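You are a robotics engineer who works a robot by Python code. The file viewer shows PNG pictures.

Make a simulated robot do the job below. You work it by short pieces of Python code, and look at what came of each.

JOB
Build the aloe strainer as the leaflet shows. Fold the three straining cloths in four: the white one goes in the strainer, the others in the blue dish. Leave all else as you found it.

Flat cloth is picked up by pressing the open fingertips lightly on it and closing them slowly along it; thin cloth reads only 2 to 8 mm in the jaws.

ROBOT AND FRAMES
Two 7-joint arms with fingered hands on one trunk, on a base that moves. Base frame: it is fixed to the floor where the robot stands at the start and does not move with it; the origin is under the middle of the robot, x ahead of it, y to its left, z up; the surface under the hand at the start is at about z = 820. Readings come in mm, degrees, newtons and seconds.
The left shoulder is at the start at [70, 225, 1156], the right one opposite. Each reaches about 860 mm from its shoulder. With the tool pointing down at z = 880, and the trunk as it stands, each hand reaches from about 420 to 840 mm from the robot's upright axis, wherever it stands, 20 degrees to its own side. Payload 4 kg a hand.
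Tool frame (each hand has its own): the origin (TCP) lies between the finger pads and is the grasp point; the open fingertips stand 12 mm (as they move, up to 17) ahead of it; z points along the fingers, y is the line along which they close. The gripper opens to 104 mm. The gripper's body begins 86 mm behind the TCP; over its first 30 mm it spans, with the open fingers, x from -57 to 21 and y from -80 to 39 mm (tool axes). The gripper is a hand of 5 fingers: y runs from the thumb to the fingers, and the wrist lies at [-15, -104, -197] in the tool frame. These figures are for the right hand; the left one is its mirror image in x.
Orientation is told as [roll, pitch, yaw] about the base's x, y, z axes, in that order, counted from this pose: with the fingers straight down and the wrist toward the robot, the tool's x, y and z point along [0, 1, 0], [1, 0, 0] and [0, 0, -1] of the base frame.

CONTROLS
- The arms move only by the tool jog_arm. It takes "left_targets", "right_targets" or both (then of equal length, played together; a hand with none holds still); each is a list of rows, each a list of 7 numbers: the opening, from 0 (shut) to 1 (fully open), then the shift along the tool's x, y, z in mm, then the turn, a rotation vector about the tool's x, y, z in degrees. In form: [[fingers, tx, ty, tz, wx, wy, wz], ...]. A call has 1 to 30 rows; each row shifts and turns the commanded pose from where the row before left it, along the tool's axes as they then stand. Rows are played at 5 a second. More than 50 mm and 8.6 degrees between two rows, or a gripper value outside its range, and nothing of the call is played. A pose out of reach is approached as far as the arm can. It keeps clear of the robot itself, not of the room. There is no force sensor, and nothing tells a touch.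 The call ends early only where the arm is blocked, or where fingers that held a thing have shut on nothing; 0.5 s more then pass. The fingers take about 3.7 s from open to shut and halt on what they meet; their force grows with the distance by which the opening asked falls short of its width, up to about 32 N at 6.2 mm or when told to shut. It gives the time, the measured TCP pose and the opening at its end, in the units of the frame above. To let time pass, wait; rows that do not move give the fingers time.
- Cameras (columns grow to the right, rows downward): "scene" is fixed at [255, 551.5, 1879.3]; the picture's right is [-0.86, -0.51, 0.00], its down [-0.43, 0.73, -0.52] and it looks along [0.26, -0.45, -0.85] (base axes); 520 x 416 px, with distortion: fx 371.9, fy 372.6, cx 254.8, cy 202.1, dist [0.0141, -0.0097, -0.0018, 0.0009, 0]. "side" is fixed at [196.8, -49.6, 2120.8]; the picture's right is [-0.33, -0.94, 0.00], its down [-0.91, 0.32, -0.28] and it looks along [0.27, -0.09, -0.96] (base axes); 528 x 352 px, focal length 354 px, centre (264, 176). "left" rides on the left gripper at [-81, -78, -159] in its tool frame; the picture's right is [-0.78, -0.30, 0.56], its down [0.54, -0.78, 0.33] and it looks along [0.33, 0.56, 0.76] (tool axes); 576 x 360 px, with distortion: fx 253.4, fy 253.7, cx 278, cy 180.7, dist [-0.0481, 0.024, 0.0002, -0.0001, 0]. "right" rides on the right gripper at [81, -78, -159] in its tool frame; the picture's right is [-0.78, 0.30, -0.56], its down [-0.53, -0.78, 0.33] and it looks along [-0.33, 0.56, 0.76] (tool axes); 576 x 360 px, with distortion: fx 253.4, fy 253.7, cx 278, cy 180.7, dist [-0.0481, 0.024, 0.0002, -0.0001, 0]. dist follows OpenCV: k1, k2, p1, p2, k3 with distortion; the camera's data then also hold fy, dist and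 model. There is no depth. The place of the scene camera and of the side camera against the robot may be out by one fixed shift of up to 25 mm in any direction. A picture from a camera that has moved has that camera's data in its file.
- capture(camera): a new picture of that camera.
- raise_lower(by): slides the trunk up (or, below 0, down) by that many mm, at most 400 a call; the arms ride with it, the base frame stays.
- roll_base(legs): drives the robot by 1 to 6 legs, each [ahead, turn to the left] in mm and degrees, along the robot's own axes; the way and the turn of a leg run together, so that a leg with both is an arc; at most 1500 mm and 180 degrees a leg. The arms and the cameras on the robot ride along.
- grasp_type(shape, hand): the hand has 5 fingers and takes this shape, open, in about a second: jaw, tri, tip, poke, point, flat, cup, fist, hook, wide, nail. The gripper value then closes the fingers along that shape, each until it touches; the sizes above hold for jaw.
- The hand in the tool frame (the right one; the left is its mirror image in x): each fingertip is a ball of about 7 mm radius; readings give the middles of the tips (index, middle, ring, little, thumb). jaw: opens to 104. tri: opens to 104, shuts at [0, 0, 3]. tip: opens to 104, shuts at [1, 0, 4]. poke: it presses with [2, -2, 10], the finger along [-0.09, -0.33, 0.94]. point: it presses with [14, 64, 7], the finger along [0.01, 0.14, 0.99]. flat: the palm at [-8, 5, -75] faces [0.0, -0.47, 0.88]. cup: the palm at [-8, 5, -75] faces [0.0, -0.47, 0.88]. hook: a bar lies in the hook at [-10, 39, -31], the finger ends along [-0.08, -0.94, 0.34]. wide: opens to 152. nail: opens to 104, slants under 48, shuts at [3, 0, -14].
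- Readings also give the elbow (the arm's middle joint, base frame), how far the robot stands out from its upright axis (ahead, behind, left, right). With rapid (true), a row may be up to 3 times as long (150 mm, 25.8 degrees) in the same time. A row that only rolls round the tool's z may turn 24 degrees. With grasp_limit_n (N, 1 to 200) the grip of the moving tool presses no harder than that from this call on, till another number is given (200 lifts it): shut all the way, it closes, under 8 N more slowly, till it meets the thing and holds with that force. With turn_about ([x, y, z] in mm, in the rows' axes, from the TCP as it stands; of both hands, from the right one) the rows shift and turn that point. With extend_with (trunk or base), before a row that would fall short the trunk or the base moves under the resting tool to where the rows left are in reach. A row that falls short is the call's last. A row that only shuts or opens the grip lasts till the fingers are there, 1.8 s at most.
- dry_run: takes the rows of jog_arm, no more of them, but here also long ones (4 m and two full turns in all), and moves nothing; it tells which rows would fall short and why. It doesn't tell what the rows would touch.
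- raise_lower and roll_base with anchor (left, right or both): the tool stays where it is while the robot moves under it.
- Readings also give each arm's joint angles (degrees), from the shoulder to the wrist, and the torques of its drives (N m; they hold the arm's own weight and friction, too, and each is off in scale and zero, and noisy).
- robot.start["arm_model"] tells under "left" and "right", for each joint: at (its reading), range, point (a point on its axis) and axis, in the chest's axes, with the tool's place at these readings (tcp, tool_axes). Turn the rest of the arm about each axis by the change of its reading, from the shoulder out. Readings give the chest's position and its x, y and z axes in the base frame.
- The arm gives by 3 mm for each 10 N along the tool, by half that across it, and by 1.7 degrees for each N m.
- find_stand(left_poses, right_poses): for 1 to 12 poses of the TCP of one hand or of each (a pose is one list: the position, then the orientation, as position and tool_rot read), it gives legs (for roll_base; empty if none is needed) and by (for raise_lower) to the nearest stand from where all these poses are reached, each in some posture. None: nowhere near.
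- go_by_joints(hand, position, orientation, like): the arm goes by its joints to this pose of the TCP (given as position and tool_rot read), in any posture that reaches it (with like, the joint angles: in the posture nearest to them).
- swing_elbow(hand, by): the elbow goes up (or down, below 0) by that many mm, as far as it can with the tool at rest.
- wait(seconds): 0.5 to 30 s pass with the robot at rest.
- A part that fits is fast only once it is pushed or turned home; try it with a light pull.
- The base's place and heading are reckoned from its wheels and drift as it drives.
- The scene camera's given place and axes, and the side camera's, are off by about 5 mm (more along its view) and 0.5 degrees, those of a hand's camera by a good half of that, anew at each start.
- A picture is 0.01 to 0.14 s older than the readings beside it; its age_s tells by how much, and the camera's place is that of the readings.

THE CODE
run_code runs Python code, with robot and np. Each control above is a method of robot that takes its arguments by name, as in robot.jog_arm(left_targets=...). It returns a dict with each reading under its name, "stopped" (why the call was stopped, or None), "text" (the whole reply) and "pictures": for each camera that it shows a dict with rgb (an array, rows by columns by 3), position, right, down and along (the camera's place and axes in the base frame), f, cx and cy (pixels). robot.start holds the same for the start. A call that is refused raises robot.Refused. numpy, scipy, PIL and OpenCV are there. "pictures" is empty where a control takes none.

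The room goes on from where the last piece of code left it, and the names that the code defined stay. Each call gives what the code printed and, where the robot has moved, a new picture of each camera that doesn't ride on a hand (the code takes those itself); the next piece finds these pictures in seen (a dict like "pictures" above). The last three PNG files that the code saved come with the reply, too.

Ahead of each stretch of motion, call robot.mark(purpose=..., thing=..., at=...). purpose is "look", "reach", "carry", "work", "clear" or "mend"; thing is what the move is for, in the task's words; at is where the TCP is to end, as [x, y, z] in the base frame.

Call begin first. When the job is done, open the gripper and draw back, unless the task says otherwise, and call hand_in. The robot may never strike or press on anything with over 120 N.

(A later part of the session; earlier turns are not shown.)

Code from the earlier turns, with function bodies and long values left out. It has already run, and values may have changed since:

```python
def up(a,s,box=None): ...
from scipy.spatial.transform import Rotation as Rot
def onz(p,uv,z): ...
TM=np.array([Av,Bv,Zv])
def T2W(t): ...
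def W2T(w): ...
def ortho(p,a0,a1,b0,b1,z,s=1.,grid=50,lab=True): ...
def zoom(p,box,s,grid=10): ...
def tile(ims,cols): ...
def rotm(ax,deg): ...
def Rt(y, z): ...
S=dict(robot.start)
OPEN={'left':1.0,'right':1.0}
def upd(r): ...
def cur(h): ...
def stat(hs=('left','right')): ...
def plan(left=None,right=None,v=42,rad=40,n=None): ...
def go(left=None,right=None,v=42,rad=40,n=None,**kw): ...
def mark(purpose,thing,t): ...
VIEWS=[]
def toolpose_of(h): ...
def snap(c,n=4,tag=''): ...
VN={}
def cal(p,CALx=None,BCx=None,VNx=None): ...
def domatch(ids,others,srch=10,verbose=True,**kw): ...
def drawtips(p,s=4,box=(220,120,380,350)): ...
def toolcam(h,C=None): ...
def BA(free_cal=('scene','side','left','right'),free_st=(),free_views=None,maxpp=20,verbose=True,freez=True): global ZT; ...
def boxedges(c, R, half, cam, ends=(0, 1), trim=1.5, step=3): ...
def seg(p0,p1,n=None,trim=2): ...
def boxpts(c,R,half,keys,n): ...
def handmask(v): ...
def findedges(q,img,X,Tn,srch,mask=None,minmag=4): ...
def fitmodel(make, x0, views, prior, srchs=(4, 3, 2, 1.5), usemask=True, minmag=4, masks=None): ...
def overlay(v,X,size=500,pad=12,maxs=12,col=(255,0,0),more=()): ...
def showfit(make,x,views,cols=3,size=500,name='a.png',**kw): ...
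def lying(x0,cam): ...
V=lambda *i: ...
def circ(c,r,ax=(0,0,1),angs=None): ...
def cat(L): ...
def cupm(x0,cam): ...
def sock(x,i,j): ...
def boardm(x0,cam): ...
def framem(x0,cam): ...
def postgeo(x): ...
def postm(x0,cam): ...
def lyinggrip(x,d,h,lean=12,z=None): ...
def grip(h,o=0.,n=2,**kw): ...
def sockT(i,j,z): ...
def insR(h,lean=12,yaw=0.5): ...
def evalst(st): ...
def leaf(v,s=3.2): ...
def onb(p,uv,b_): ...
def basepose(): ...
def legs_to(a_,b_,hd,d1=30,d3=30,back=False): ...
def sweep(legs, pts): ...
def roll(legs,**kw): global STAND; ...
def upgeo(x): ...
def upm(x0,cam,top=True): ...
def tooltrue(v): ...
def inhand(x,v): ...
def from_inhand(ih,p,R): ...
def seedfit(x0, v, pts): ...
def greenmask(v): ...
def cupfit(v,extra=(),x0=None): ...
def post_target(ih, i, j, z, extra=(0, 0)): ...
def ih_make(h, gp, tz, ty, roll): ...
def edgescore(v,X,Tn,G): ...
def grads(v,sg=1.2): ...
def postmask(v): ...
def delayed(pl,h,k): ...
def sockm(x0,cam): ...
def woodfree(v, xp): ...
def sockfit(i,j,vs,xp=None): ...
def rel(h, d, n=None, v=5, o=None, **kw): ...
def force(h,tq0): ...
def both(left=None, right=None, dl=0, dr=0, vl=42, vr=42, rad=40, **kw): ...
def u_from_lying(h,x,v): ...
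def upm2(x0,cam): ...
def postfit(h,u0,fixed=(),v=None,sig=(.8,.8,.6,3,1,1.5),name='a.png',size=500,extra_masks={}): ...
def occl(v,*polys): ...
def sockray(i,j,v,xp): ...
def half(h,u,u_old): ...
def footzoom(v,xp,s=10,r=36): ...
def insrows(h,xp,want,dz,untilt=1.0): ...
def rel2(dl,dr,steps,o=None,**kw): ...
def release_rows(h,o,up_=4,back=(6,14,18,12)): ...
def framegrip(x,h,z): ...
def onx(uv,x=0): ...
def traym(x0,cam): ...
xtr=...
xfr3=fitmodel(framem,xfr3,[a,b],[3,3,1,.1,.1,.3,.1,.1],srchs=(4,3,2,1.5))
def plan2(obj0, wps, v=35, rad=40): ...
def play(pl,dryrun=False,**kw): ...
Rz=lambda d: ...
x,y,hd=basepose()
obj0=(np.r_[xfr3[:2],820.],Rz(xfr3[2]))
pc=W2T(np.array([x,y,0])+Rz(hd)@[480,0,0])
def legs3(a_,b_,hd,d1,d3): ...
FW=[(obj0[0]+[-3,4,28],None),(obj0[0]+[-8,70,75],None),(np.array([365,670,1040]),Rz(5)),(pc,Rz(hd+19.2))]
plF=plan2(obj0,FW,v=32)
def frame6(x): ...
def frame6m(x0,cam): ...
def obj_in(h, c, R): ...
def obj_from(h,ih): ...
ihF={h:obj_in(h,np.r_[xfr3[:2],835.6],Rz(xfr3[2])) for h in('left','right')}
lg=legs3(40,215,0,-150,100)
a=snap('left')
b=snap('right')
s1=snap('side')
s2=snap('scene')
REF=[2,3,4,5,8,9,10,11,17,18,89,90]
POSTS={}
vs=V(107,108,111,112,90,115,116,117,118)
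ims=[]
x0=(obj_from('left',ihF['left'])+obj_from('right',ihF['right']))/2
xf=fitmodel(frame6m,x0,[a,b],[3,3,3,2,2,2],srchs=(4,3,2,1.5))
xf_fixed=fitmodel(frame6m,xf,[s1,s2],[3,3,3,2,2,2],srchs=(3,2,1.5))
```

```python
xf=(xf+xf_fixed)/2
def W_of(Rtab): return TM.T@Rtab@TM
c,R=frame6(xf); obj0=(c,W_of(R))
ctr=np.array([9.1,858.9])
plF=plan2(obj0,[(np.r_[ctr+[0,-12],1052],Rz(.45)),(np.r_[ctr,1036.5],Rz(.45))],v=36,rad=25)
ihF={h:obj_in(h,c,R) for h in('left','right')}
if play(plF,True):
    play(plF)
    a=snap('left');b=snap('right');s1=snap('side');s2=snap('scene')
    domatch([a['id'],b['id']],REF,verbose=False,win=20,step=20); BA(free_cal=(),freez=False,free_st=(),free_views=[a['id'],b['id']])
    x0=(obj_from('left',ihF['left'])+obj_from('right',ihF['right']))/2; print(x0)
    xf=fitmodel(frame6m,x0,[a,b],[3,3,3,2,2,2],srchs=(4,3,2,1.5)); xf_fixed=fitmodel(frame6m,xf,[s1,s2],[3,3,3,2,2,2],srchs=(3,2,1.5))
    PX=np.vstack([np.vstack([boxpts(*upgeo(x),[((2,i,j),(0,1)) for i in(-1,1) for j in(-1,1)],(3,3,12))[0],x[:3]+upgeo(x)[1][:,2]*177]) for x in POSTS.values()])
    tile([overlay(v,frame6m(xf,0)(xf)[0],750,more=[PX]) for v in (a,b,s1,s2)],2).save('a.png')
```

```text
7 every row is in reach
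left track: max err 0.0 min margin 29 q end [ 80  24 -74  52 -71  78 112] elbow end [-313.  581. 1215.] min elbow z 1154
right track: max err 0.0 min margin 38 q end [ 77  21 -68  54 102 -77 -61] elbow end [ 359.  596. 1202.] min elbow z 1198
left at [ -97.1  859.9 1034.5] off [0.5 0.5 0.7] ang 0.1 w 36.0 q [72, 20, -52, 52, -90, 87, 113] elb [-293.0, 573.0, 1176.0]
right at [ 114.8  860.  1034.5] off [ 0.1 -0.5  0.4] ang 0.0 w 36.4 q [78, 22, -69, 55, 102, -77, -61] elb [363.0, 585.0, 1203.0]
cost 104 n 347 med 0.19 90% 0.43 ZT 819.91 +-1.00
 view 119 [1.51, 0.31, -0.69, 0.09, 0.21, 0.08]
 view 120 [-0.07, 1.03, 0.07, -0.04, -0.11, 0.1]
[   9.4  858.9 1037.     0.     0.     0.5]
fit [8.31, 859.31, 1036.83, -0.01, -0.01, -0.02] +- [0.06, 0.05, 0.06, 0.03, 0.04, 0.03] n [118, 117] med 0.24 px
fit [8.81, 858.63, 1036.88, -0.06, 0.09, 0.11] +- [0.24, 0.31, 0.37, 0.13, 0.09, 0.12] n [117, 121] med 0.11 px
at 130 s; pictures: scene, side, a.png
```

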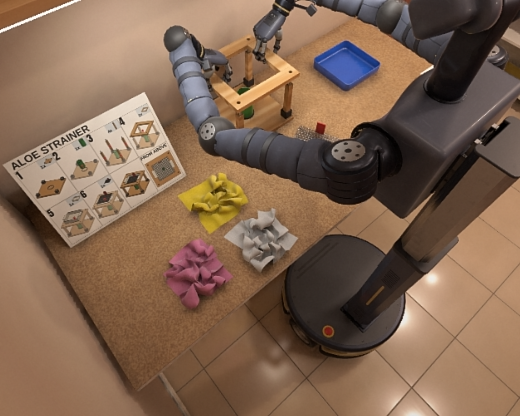

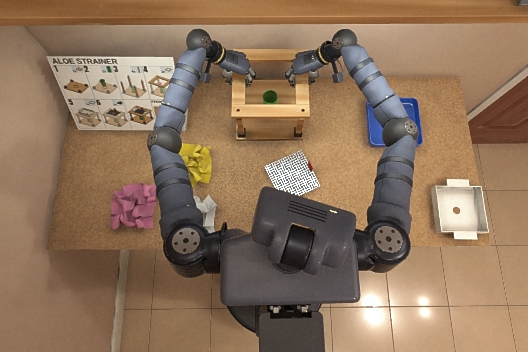

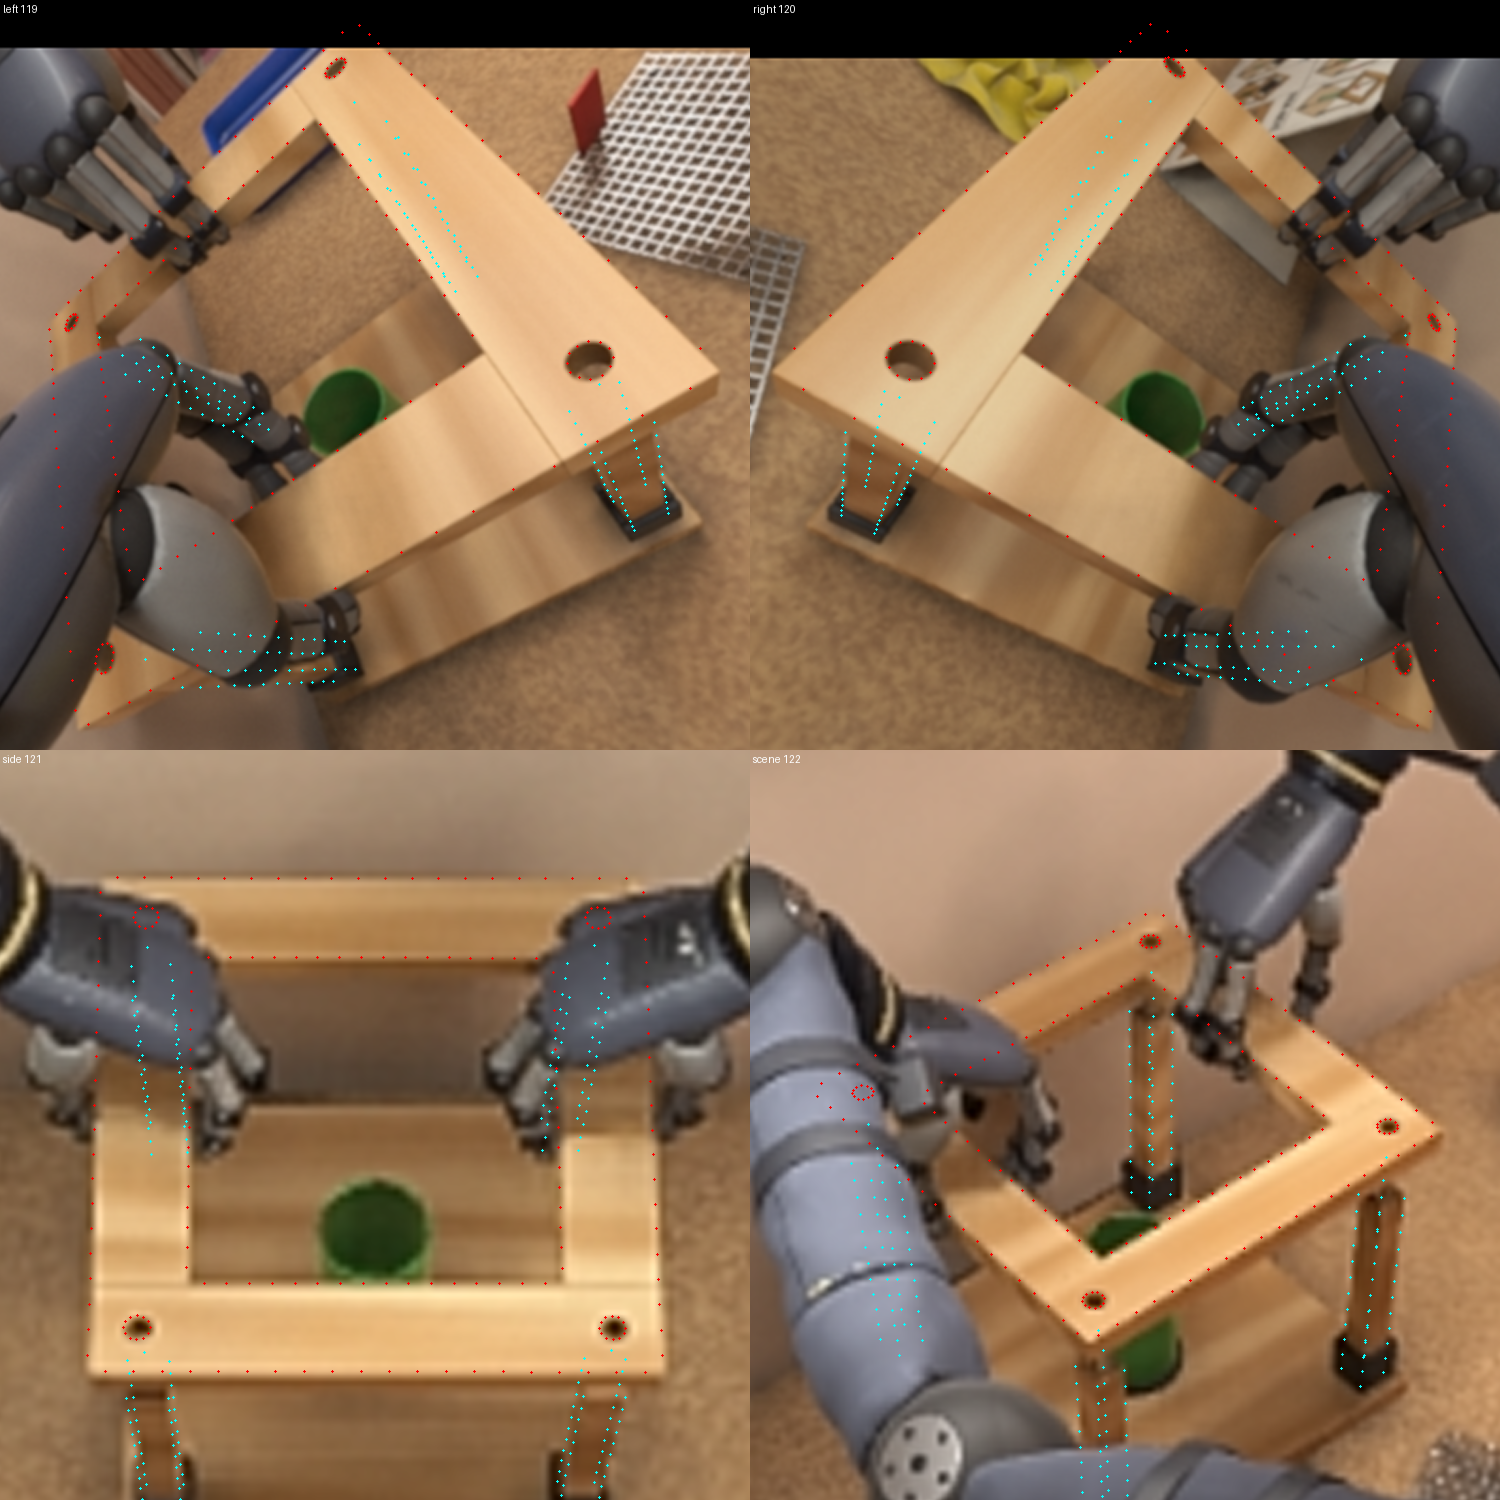

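```python
xf=(xf+xf_fixed)/2; c,R=frame6(xf); obj0=(c,W_of(R))
tqL=np.array(S['left_joint torques']);tqR=np.array(S['right_joint torques'])
mark('work','frame',[-96,858,1001])
play(plan2(obj0,[(np.r_[ctr,1032],Rz(.4)),(np.r_[ctr,1012],Rz(.4))],v=5.5,rad=2))
print(force('left',tqL),force('right',tqR))
a=snap('left');b=snap('right');s1=snap('side');s2=snap('scene')
VN[a['id']]=VN[119];VN[b['id']]=VN[120]
xf=fitmodel(frame6m,np.r_[ctr,1012,0,0,.4],[a,b,s1,s2],[3,3,3,2,2,2],srchs=(4,3,2,1.5))
tile([overlay(v,frame6m(xf,0)(xf)[0][::4],750) for v in (a,b)],2).save('a.png')
```

```text
left at [ -96.5  858.8 1009.7] off [ 0.1 -0.3 -0. ] ang 0.2 w 36.0 q [70, 20, -52, 52, -90, 85, 112] elb [-292.0, 569.0, 1165.0]
right at [ 115.6  860.6 1009.3] off [ 0.3  0.  -0.3] ang 0.2 w 36.4 q [75, 21, -68, 54, 102, -76, -63] elb [360.0, 583.0, 1190.0]
[ 0.2 -1.1  1. ] [-0.6  0.8  0.6]
fit [9.03, 858.79, 1012.06, 0.28, -0.11, 0.69] +- [0.05, 0.05, 0.06, 0.03, 0.04, 0.03] n [95, 109, 123, 124] med 0.19 px
at 132 s; pictures: scene, side, a.png
```

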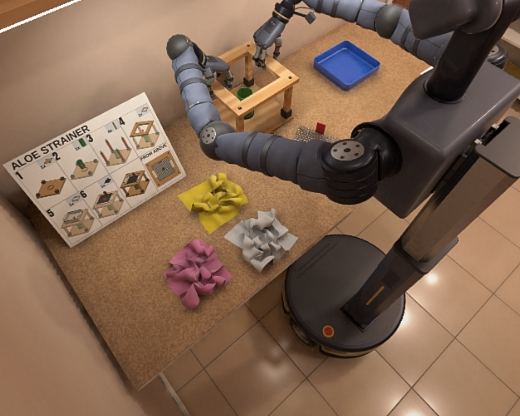

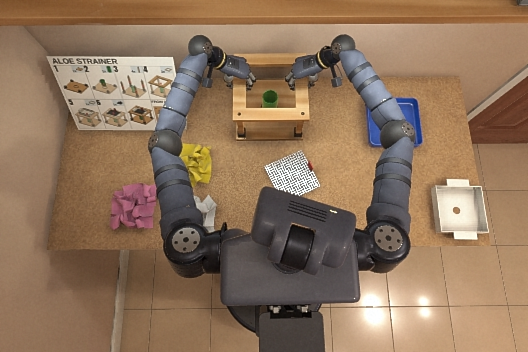

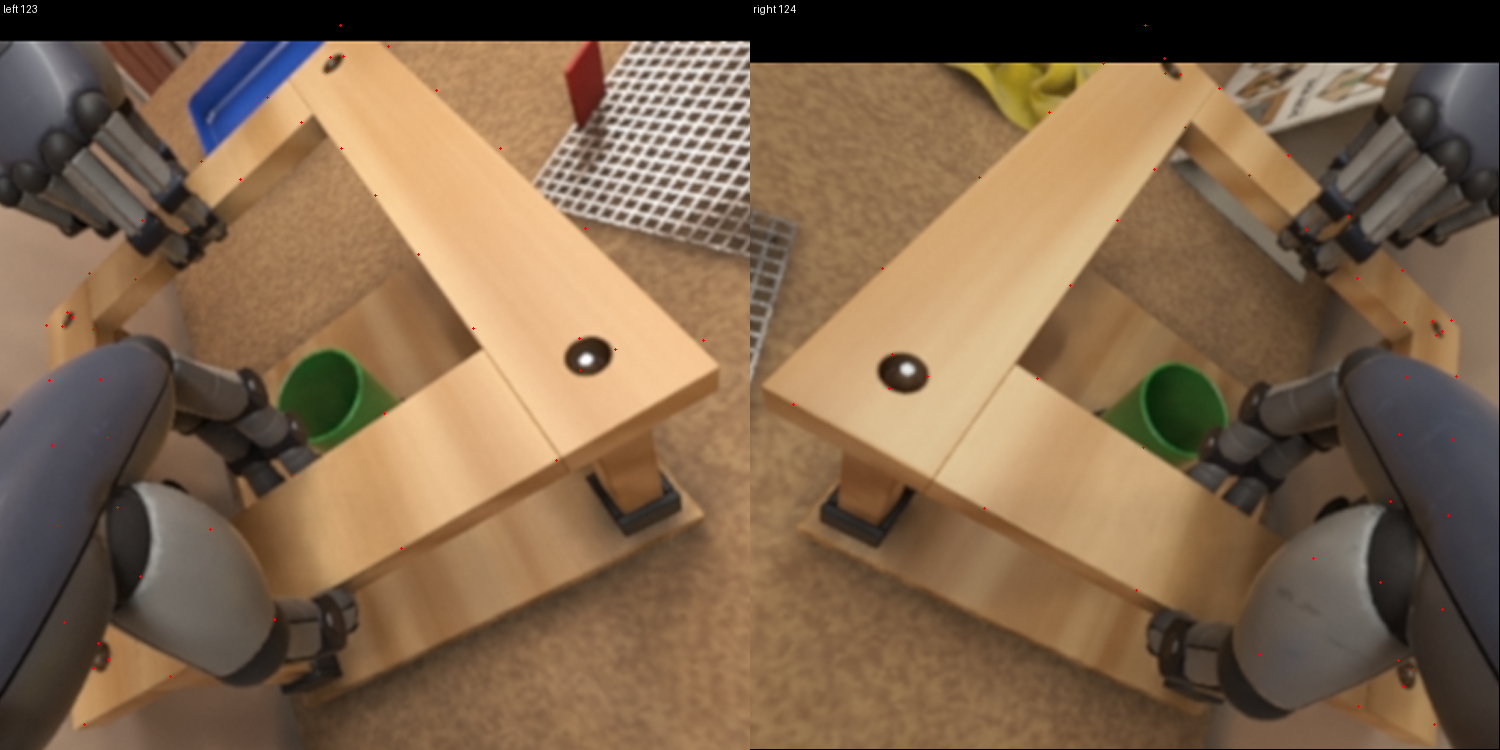

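```python
rel2([0,0,-1],[0,0,-1],(4,3.5)); print(force('left',tqL),force('right',tqR))
rel2([0,0,-1],[0,0,-1],(3,3,2.5)); print(force('left',tqL),force('right',tqR))
a=snap('left');b=snap('right');s1=snap('side');s2=snap('scene')
VN[a['id']]=VN[119];VN[b['id']]=VN[120]
xf=fitmodel(frame6m,np.r_[ctr,1003.5,0,0,.4],[a,b,s1,s2],[3,3,3,2,2,2],srchs=(4,3,2,1.5))
tile([overlay(v,frame6m(xf,0)(xf)[0][::4],750) for v in (a,b)],2).save('a.png')
```

```text
left moved [-0.4  0.4 -7.5] at [ -96.9  859.2 1002.2] w 36.0
right moved [-0.4  0.3 -7.6] at [ 115.2  860.9 1001.7] w 36.4
[-0.7 -0.1  0.1] [0.2 1.2 0.9]
left moved [ 0.8 -1.  -2.1] at [ -96.1  858.2 1000.1] w 36.4
right moved [ 0.2 -0.9 -1.7] at [ 115.4  860.  1000. ] w 36.4
[-2.1  0.   8.9] [ 1.4  2.5 10.1]
fit [9.13, 858.5, 1003.4, 0.11, -0.03, 0.7] +- [0.06, 0.05, 0.06, 0.04, 0.04, 0.03] n [91, 101, 123, 127] med 0.18 px
at 134 s; pictures: scene, side, a.png
```

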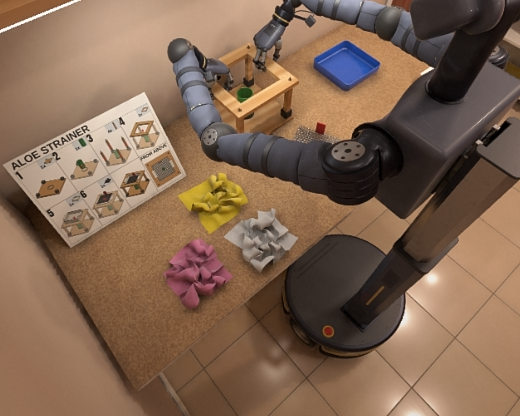

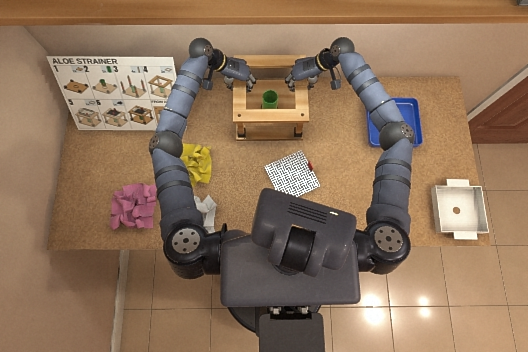

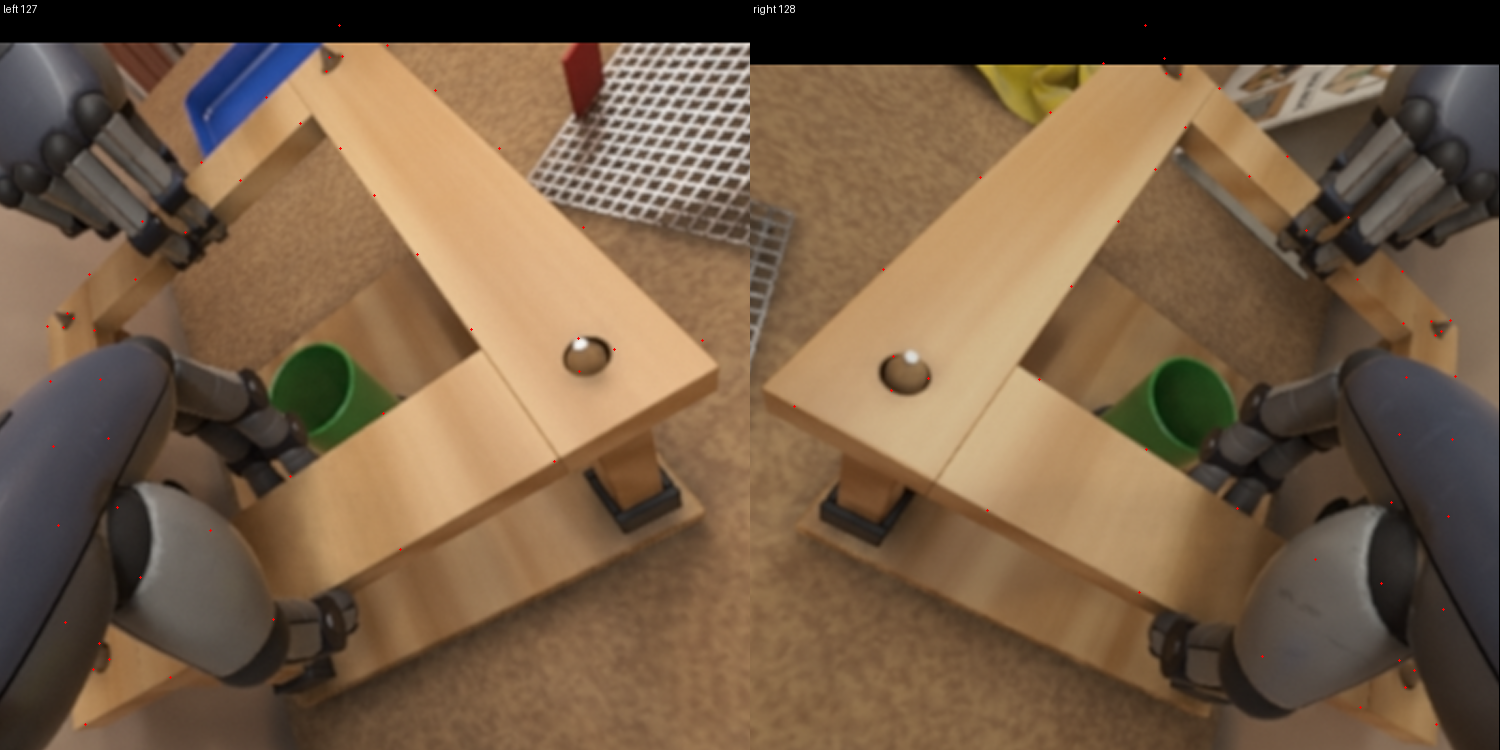

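```python
XF=xf.copy()
mark('clear','frame',cur('left')[0]+[0,0,50])
rr=[[0,0,0,-6.,0,0,0],[.6,0,0,0,0,0,0]]+[[.6,0,0,-float(d),0,0,0] for d in (8,16,18,12)]
upd(robot.jog_arm(left_targets=rr,right_targets=rr)); OPEN['left']=OPEN['right']=.6; stat()
s1=snap('side');s2=snap('scene');a=snap('left');b=snap('right')
xf=fitmodel(frame6m,XF,[s1,s2],[3,3,3,2,2,2],srchs=(3,2,1.5))
def redmask(v):
    f=v['rgb'].astype(float); return (f[...,0]>1.9*f[...,1])&(f[...,0]>1.6*f[...,2])&(f[...,0]>60)
# tab: a,b of its middle, yaw of the outward normal, half width, top z, half thickness
def tabm(x0,cam):
    def geo(x): return np.array([x[0],x[1],(x[4]+823)/2]),rotm([0,0,1],x[2]),np.array([x[5],x[3],(x[4]-823)/2])
    c,R,hf=geo(x0); v=R.T@(cam-c)
    K=[e for e in boxedges(c,R,hf,cam) if (e[0][1]*v[e[1][0]]>hf[e[1][0]])!=(e[0][2]*v[e[1][1]]>hf[e[1][1]]) and e[0][0]!=0 and not(e[0][0]==1 and e[0][2]<0)]
    return lambda x:boxpts(*geo(x),K,(2,12,14))
vs=V(9,13,21,89,90,115,116,119,123,10,11)
xtab=fitmodel(tabm,[159,610,25,17,873,2],vs,[5,5,3,3,8,1],usemask=False,minmag=8,srchs=(6,4,3,2,1.5)); showfit(tabm,xtab,V(13,21,89,116,119,11),size=400)
def meshm(x0,cam):
    def f(x):
        R=rotm([0,0,1],x[2]);c=np.r_[x[:2],x[4]];h=x[3]
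        return cat([seg(c+R@Rz(90*k)@[-h,-h,0],c+R@Rz(90*k)@[h,-h,0],20,4) for k in range(4)])
    return f
tile([ortho(cal(VIEWS[i]),-30,220,460,710,822.5,3,grid=25) for i in (5,116)],2).save('b.png')
```

```text
left T [ -97.   858.1 1054.2] xyz [[-0.009, 1.0, 0.014], [1.0, 0.009, 0.003], [0.003, 0.014, -1.0]] w 61.9 q [74, 21, -52, 53, -89, 88, 116] elb [-295.0, 574.0, 1185.0]
right T [ 115.2  859.3 1053.8] xyz [[-0.002, -1.0, -0.016], [-1.0, 0.002, -0.002], [0.002, 0.016, -1.0]] w 61.6 q [80, 22, -69, 55, 103, -78, -60] elb [363.0, 586.0, 1213.0]
t 136.0 chest [179.6, -102.7, 1261.8] base [182.3, -103.8, -18.4]
fit [9.83, 858.56, 1003.47, -0.03, -0.12, 0.57] +- [0.19, 0.27, 0.32, 0.11, 0.09, 0.09] n [132, 139] med 0.10 px
fit [158.95, 615.01, 25.3, 15.55, 878.19, 1.18] +- [0.05, 0.06, 0.24, 0.09, 0.13, 0.09] n [40, 39, 39, 36, 38, 39, 28, 40, 31, 38, 40] med 0.19 px
at 136 s; pictures: scene, side, a.png, b.png
```

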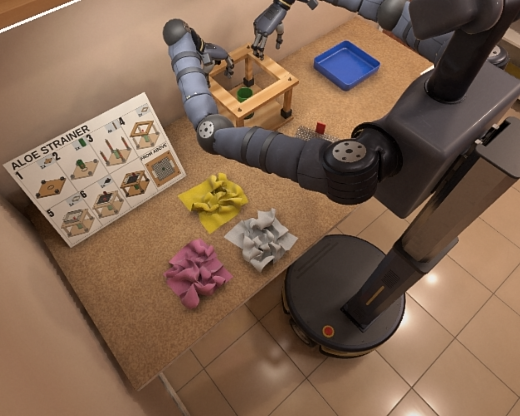

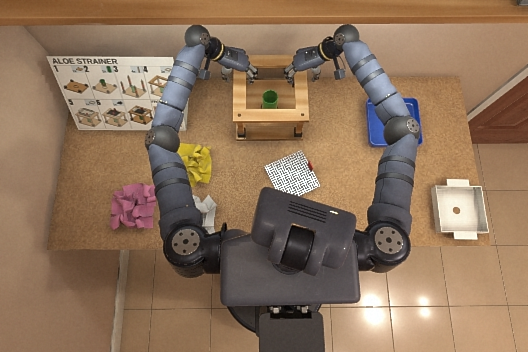

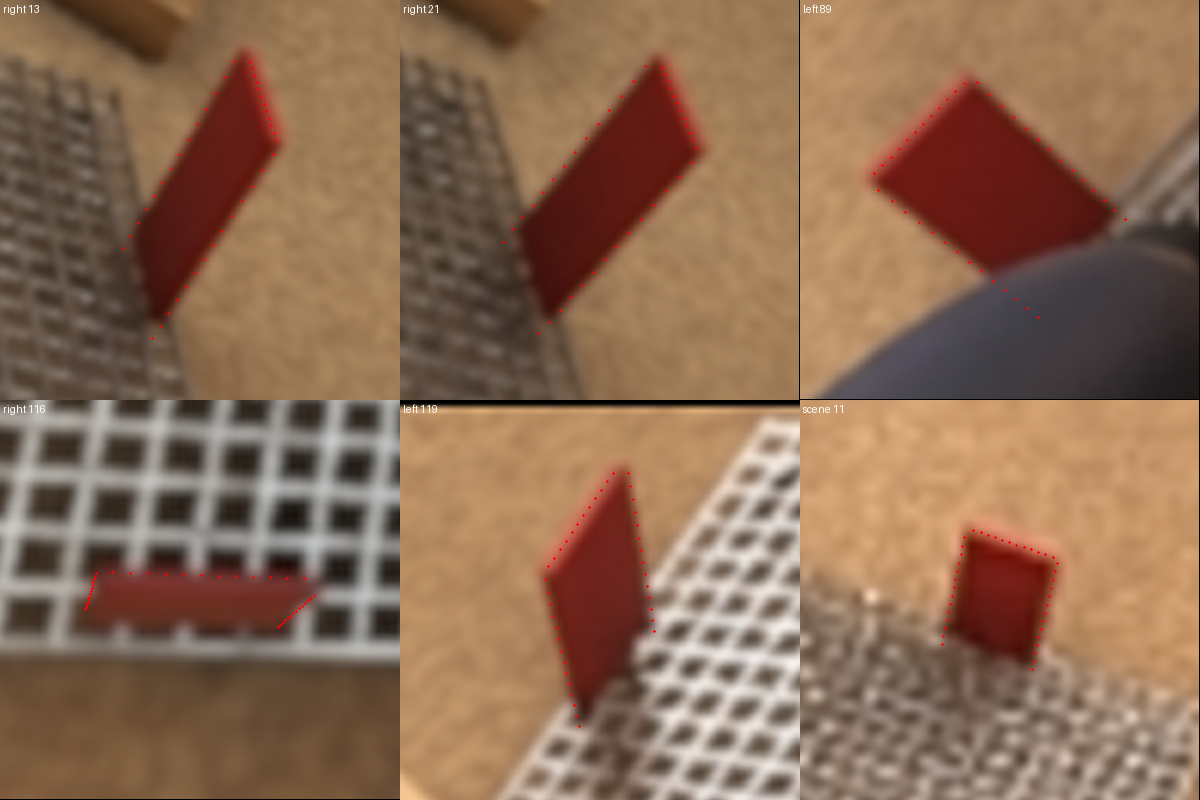

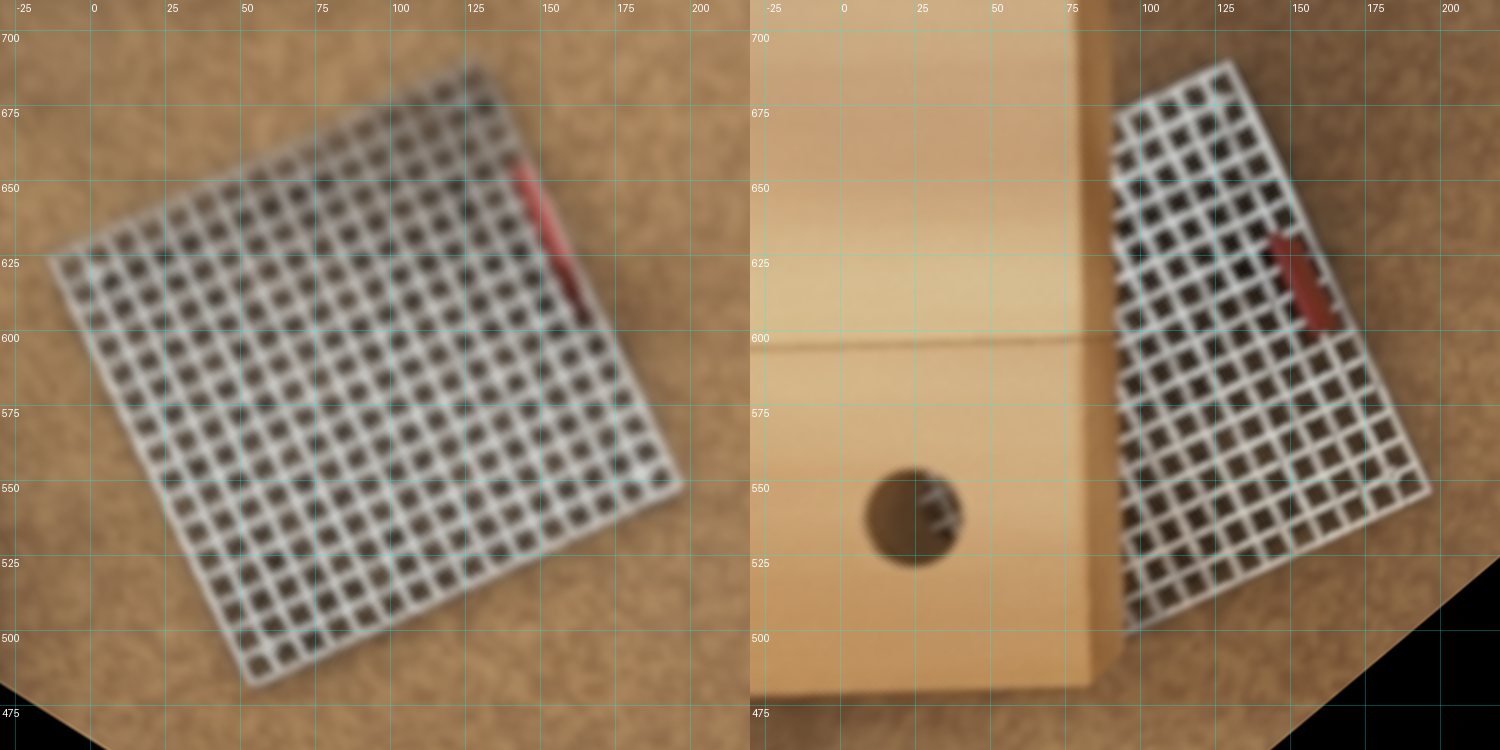

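```python
XF=(XF+xf)/2; print(XF)
xm=fitmodel(meshm,[91.5,584,25.3,79.5,826],V(5,3,9,13,21,89,116,119,123,2,4),[3,3,1,2,4],usemask=False,minmag=8,srchs=(4,3,2,1.5))
RT=Rz(xtr[2])@Rt([0,1,0],[0,0,-1]); pT=np.r_[xtr[:2],925]
RM=Rz(xtab[2])@Rt([1,0,0],[0,0,-1])
RW=[(np.array([330,740,1060]),None,.8),(pT+[-40,30,60],RT,1),(pT,RT,1)]
LW=[(np.array([-100,660,1050]),None,.4),(np.array([-50,570,935]),RM,.3)]
pl=plan(left=LW,right=RW)
if play(pl,True):
    mark('reach','tray',np.r_[xtr[:2],830])
    play(pl)
    upd(robot.grasp_type(shape='wide',hand='right')); print(S['right_width'],S['right_fingertips'])
    a=snap('left');b=snap('right');s1=snap('side');s2=snap('scene')
    up(b['rgb'],2).save('b.png'); zoom(s2,(400,30,500,130),8,0).save('c.png')
```

```text
[   9.5  858.5 1003.4    0.    -0.1    0.6]
fit [93.9, 584.61, 25.08, 78.78, 826.71] +- [0.06, 0.06, 0.05, 0.04, 0.08] n [73, 72, 65, 56, 72, 37, 44, 46, 44, 12, 26] med 0.34 px
22 every row is in reach
left track: max err 6.5 min margin 0 q end [   6   19  -20  133 -137   95  158] elbow end [-290.  329.  951.] min elbow z 951
right track: max err 0.0 min margin 23 q end [  84  123 -114   92  127  -33  -54] elbow end [ 551.  127. 1271.] min elbow z 1203
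left at [-49.9 570.2 933.5] off [ 0.1  0.2 -1.5] ang 0.3 w 30.2 q [17, 37, -37, 132, -129, 79, 172] elb [-381.0, 363.0, 1011.0]
right at [698.3 457.4 924.3] off [ 2.   3.  -0.7] ang 0.4 w 95.0 q [72, 120, -111, 92, 142, -27, -65] elb [559.0, 136.0, 1301.0]
149.8 [[5.7, 82.1, -14.1], [-10.9, 81.2, -12.3], [-28.7, 78.7, -14.3], [-47.3, 70.9, -30.5], [-0.7, -83.3, -14.2]]
at 142 s; pictures: scene, side, b.png, c.png
```

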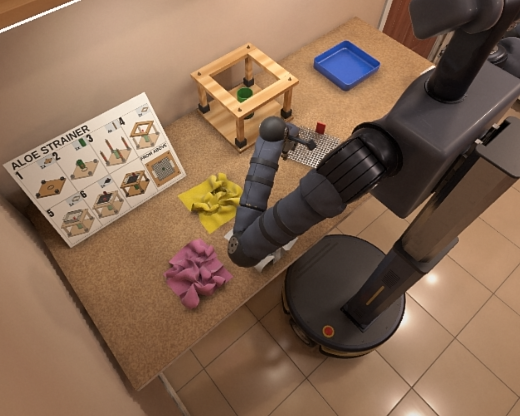

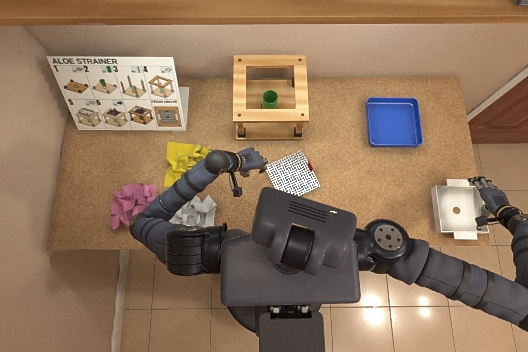

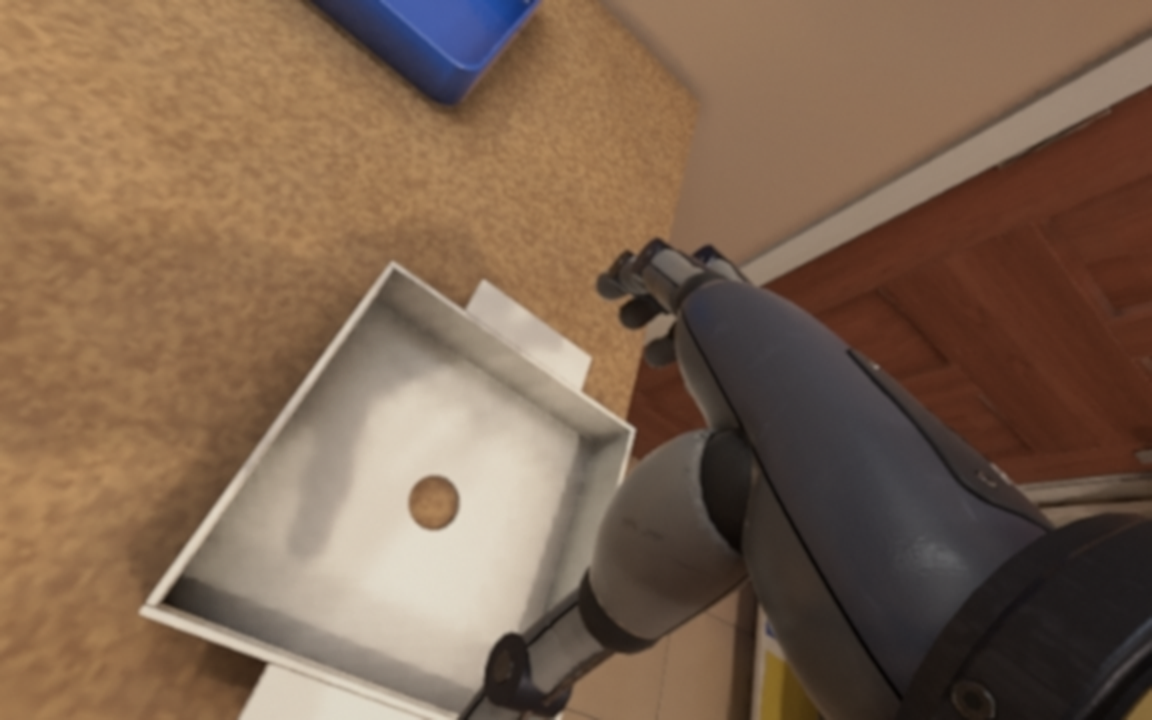

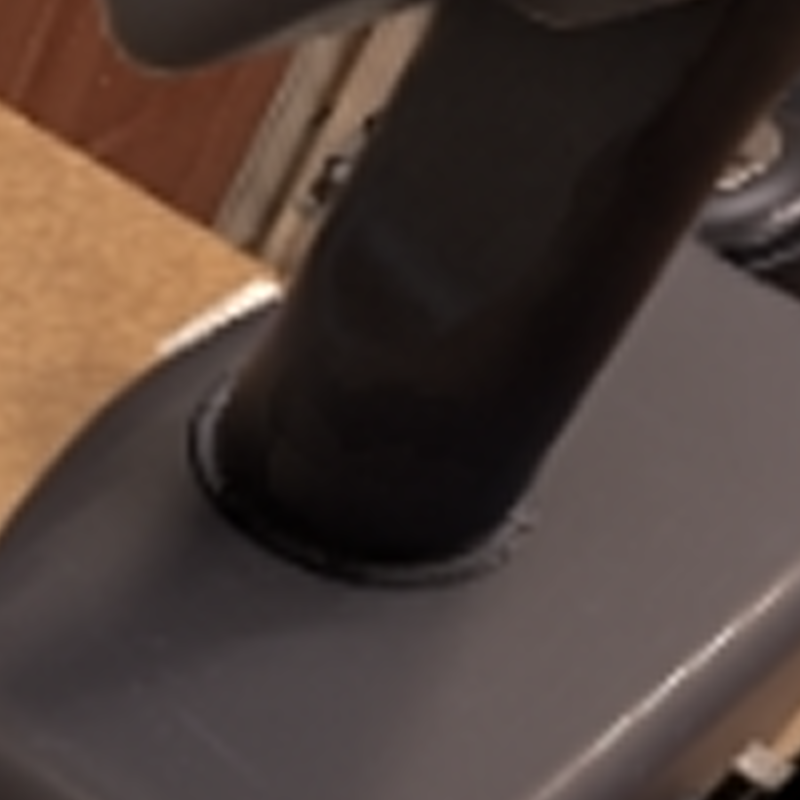

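```python
domatch([b['id'],a['id']],REF,verbose=False); BA(free_cal=(),freez=False,free_st=(),free_views=[a['id'],b['id']])
def tray6m(x0,cam,inner=True):
    def f(x):
        c,R=frame6(x);h=TH_;w=h-TW_;L=[]
        for k in (0,2):
            Rk=R@rotm([0,0,1],90*k);P_=lambda u,v:c+Rk@[u,v,0]
            L+=[seg(P_(-h,-h),P_(-h,h),24,4),seg(P_(-h,h),P_(-40.5,h),6,4),seg(P_(40.5,h),P_(h,h),6,4),seg(P_(-40.5,h+25),P_(40.5,h+25),10,4),seg(P_(-40.5,h),P_(-40.5,h+25),4,5),seg(P_(40.5,h),P_(40.5,h+25),4,5)]
        L.append(circ(c+R@[0,0,-35],13,R[:,2],angs=np.arange(0,360,20)))
        return cat(L)
    return f
TH_,TW_=84.4,3
xtr=fitmodel(traym,xtr,[b]+V(90,10,11,17,14),[6,6,2,3,5,1,3,3],usemask=False,minmag=8,srchs=(3,2,1.5)); 
overlay(b,traym(xtr,0)(xtr)[0],900,more=[circ(np.r_[xtr[:2],823],13)[0]]).save('a.png')
print('inner corner',W2T(onz(cal(b),[(197,134.5),(80,302)],858.2)),'outer',W2T(onz(cal(b),[(196,131),(70.5,305.5)],858.2)))
zoom(b,(285,105,385,195),10,10).save('b.png')
print('discs',onx([(312,132),(328,124)],13),'outline',onx([(298,143),(301,137),(307,130),(313,125),(322,122),(330,119)],6))
```

```text
cost 25 n 152 med 0.15 90% 0.28 ZT 819.91 +-1.00
 view 135 [-0.57, 0.79, 0.35, 0.06, 0.08, 0.04]
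 view 136 [-0.24, 0.09, -0.25, 0.01, 0.07, 0.01]
fit [696.25, 454.42, -1.13, 84.59, 858.33, 3.0, 40.46, 24.91] +- [0.08, 0.08, 0.03, 0.08, 0.19, 1.0, 0.11, 0.13] n [69, 32, 98, 75, 106, 106] med 0.13 px
inner corner [[617.3 536.7 858.2]
 [614.6 375.9 858.2]] outer [[614.7 539.6 858.2]
 [611.1 372.6 858.2]]
discs [[ 13.   75.1 -31.7]
 [ 13.   69.9 -50.9]] outline [[  6.   89.3   0.5]
 [  6.   96.4  -1.1]
 [  6.  101.1  -8.1]
 [  6.  102.  -16.2]
 [  6.   95.4 -29.9]
 [  6.   90.7 -40.6]]
at 142 s; pictures: a.png, b.png
```

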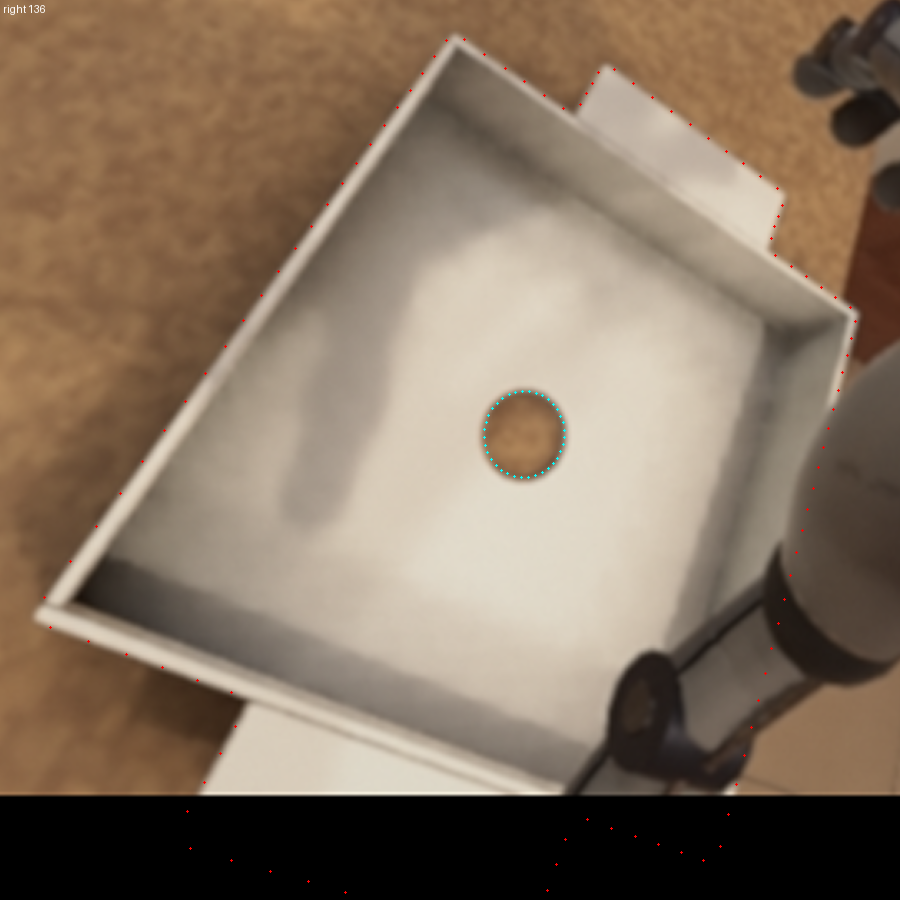

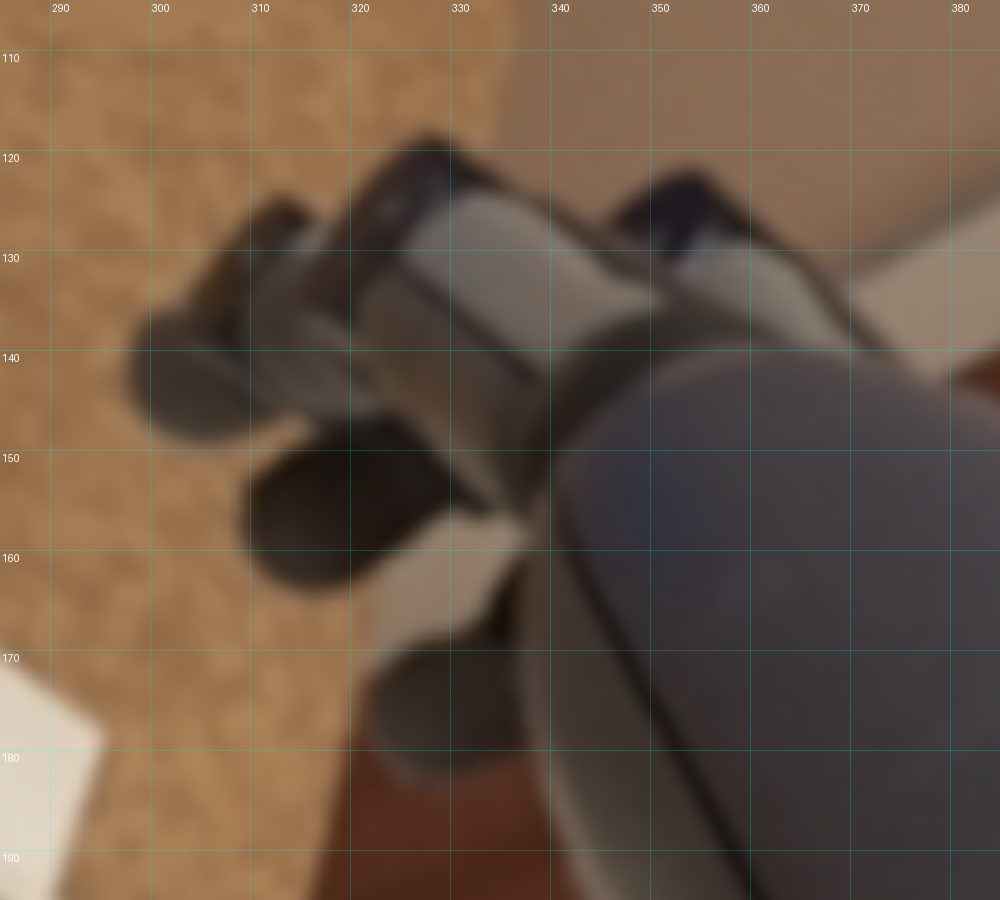

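```python
OPEN['right']=1.0
RT=Rz(xtr[2])@Rt([0,1,0],[0,0,-1])
go(right=[(np.r_[xtr[:2],890],RT,.78),(np.r_[xtr[:2],868],RT,.78)],v=12)
print(S['right_width'],S['right_fingertips'])
b=snap('right');s1=snap('side'); VN[b['id']]=VN[136]
x_=fitmodel(traym,xtr,[b,s1],[6,6,2,.1,.3,1,.1,.1],usemask=False,minmag=8,srchs=(4,2,1.5))
up(b['rgb'],2).save('b.png')
```

```text
right at [696.1 455.2 867.5] off [-0.1  0.8 -0.5] ang 0.3 w 119.5 q [84, 116, -126, 86, 145, -25, -72]
119.5 [[6.7, 64.1, -1.3], [-10.9, 66.5, -0.3], [-26.7, 67.2, -4.5], [-42.0, 61.2, -21.1], [-0.2, -64.8, -2.0]]
fit [696.57, 454.72, -1.15, 84.59, 858.29, 3.0, 40.51, 24.94] +- [0.08, 0.1, 0.04, 0.08, 0.17, 1.0, 0.11, 0.1] n [61, 101] med 0.17 px
at 144 s; pictures: scene, side, b.png
```

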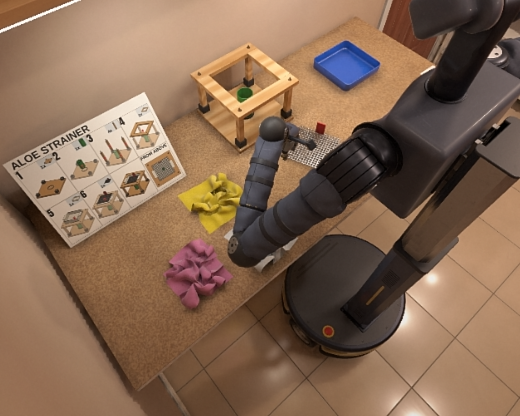

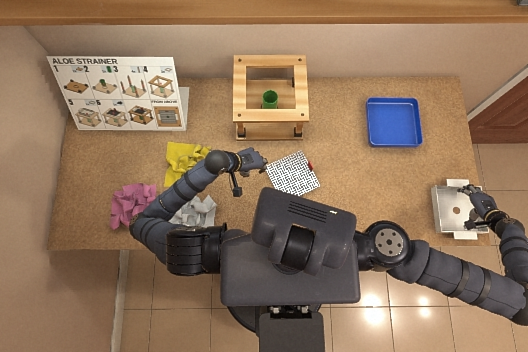

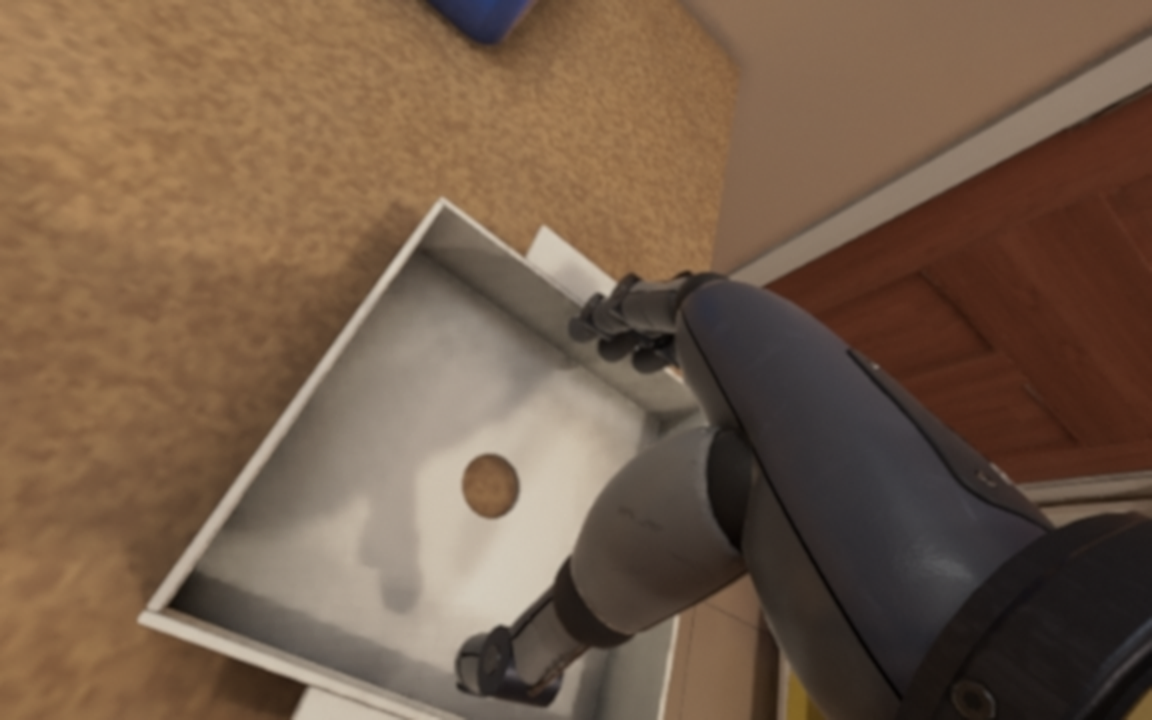

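```python
go(right=[(np.r_[x_[:2],842.5],RT,.78)],v=9)
tqR=np.array(S['right_joint torques'])
grip('right',.965,2); print(S['right_fingertips'])
b=snap('right'); VN[b['id']]=VN[136]
x1=fitmodel(tray6m,np.r_[x_[:2],858.3,0,0,x_[2]],[b],[4,4,.3,.2,.2,3],usemask=False,minmag=8,srchs=(5,3,2,1.5))
mark('carry','tray',[9.5,858.5,990])
rel('right',[0,0,12],v=4); print(S['right_fingertips'],force('right',tqR))
b=snap('right');s1=snap('side'); VN[b['id']]=VN[136]
x2=fitmodel(tray6m,x1+[0,0,12,0,0,0],[b,s1],[4,4,6,3,3,3],usemask=False,minmag=8,srchs=(7,5,3,2,1.5)); showfit(tray6m,x2,[b,s1],size=750)
```

```text
right at [696.5 453.8 842.8] off [-0.1 -1.   0.3] ang 0.3 w 119.5 q [94, 116, -134, 83, 143, -25, -72]
right width 145.1 tips [[6.4, 74.2, -8.8], [-11.3, 76.3, -8.9], [-1.3, -67.2, -5.1]] at [696.7 453.4 842.9]
[[6.4, 74.2, -8.8], [-11.3, 76.3, -8.9], [-27.1, 78.5, -14.3], [-44.4, 76.6, -35.6], [-1.3, -67.2, -5.1]]
fit [696.58, 456.73, 860.72, -0.07, -1.38, -0.01] +- [0.04, 0.08, 0.13, 0.12, 0.13, 0.04] n [70] med 0.08 px
right moved [ 0.6  0.4 10.9] at [697.3 453.8 853.8] turn [-0.2, 0.0, 0.0] w 143.6 tq [-1.36, 0.23, 5.6, -0.81, 0.5, 0.14, -0.14]
[[6.3, 76.2, -10.4], [-11.3, 76.3, -8.9], [-27.3, 78.4, -13.0], [-44.4, 76.6, -35.6], [-0.9, -69.4, -6.0]] [-0.6  0.2 -0.9]
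fit [696.06, 455.14, 866.38, -1.25, -3.29, 1.19] +- [0.04, 0.07, 0.17, 0.15, 0.12, 0.04] n [72, 112] med 0.22 px
at 148 s; pictures: scene, side, a.png
```

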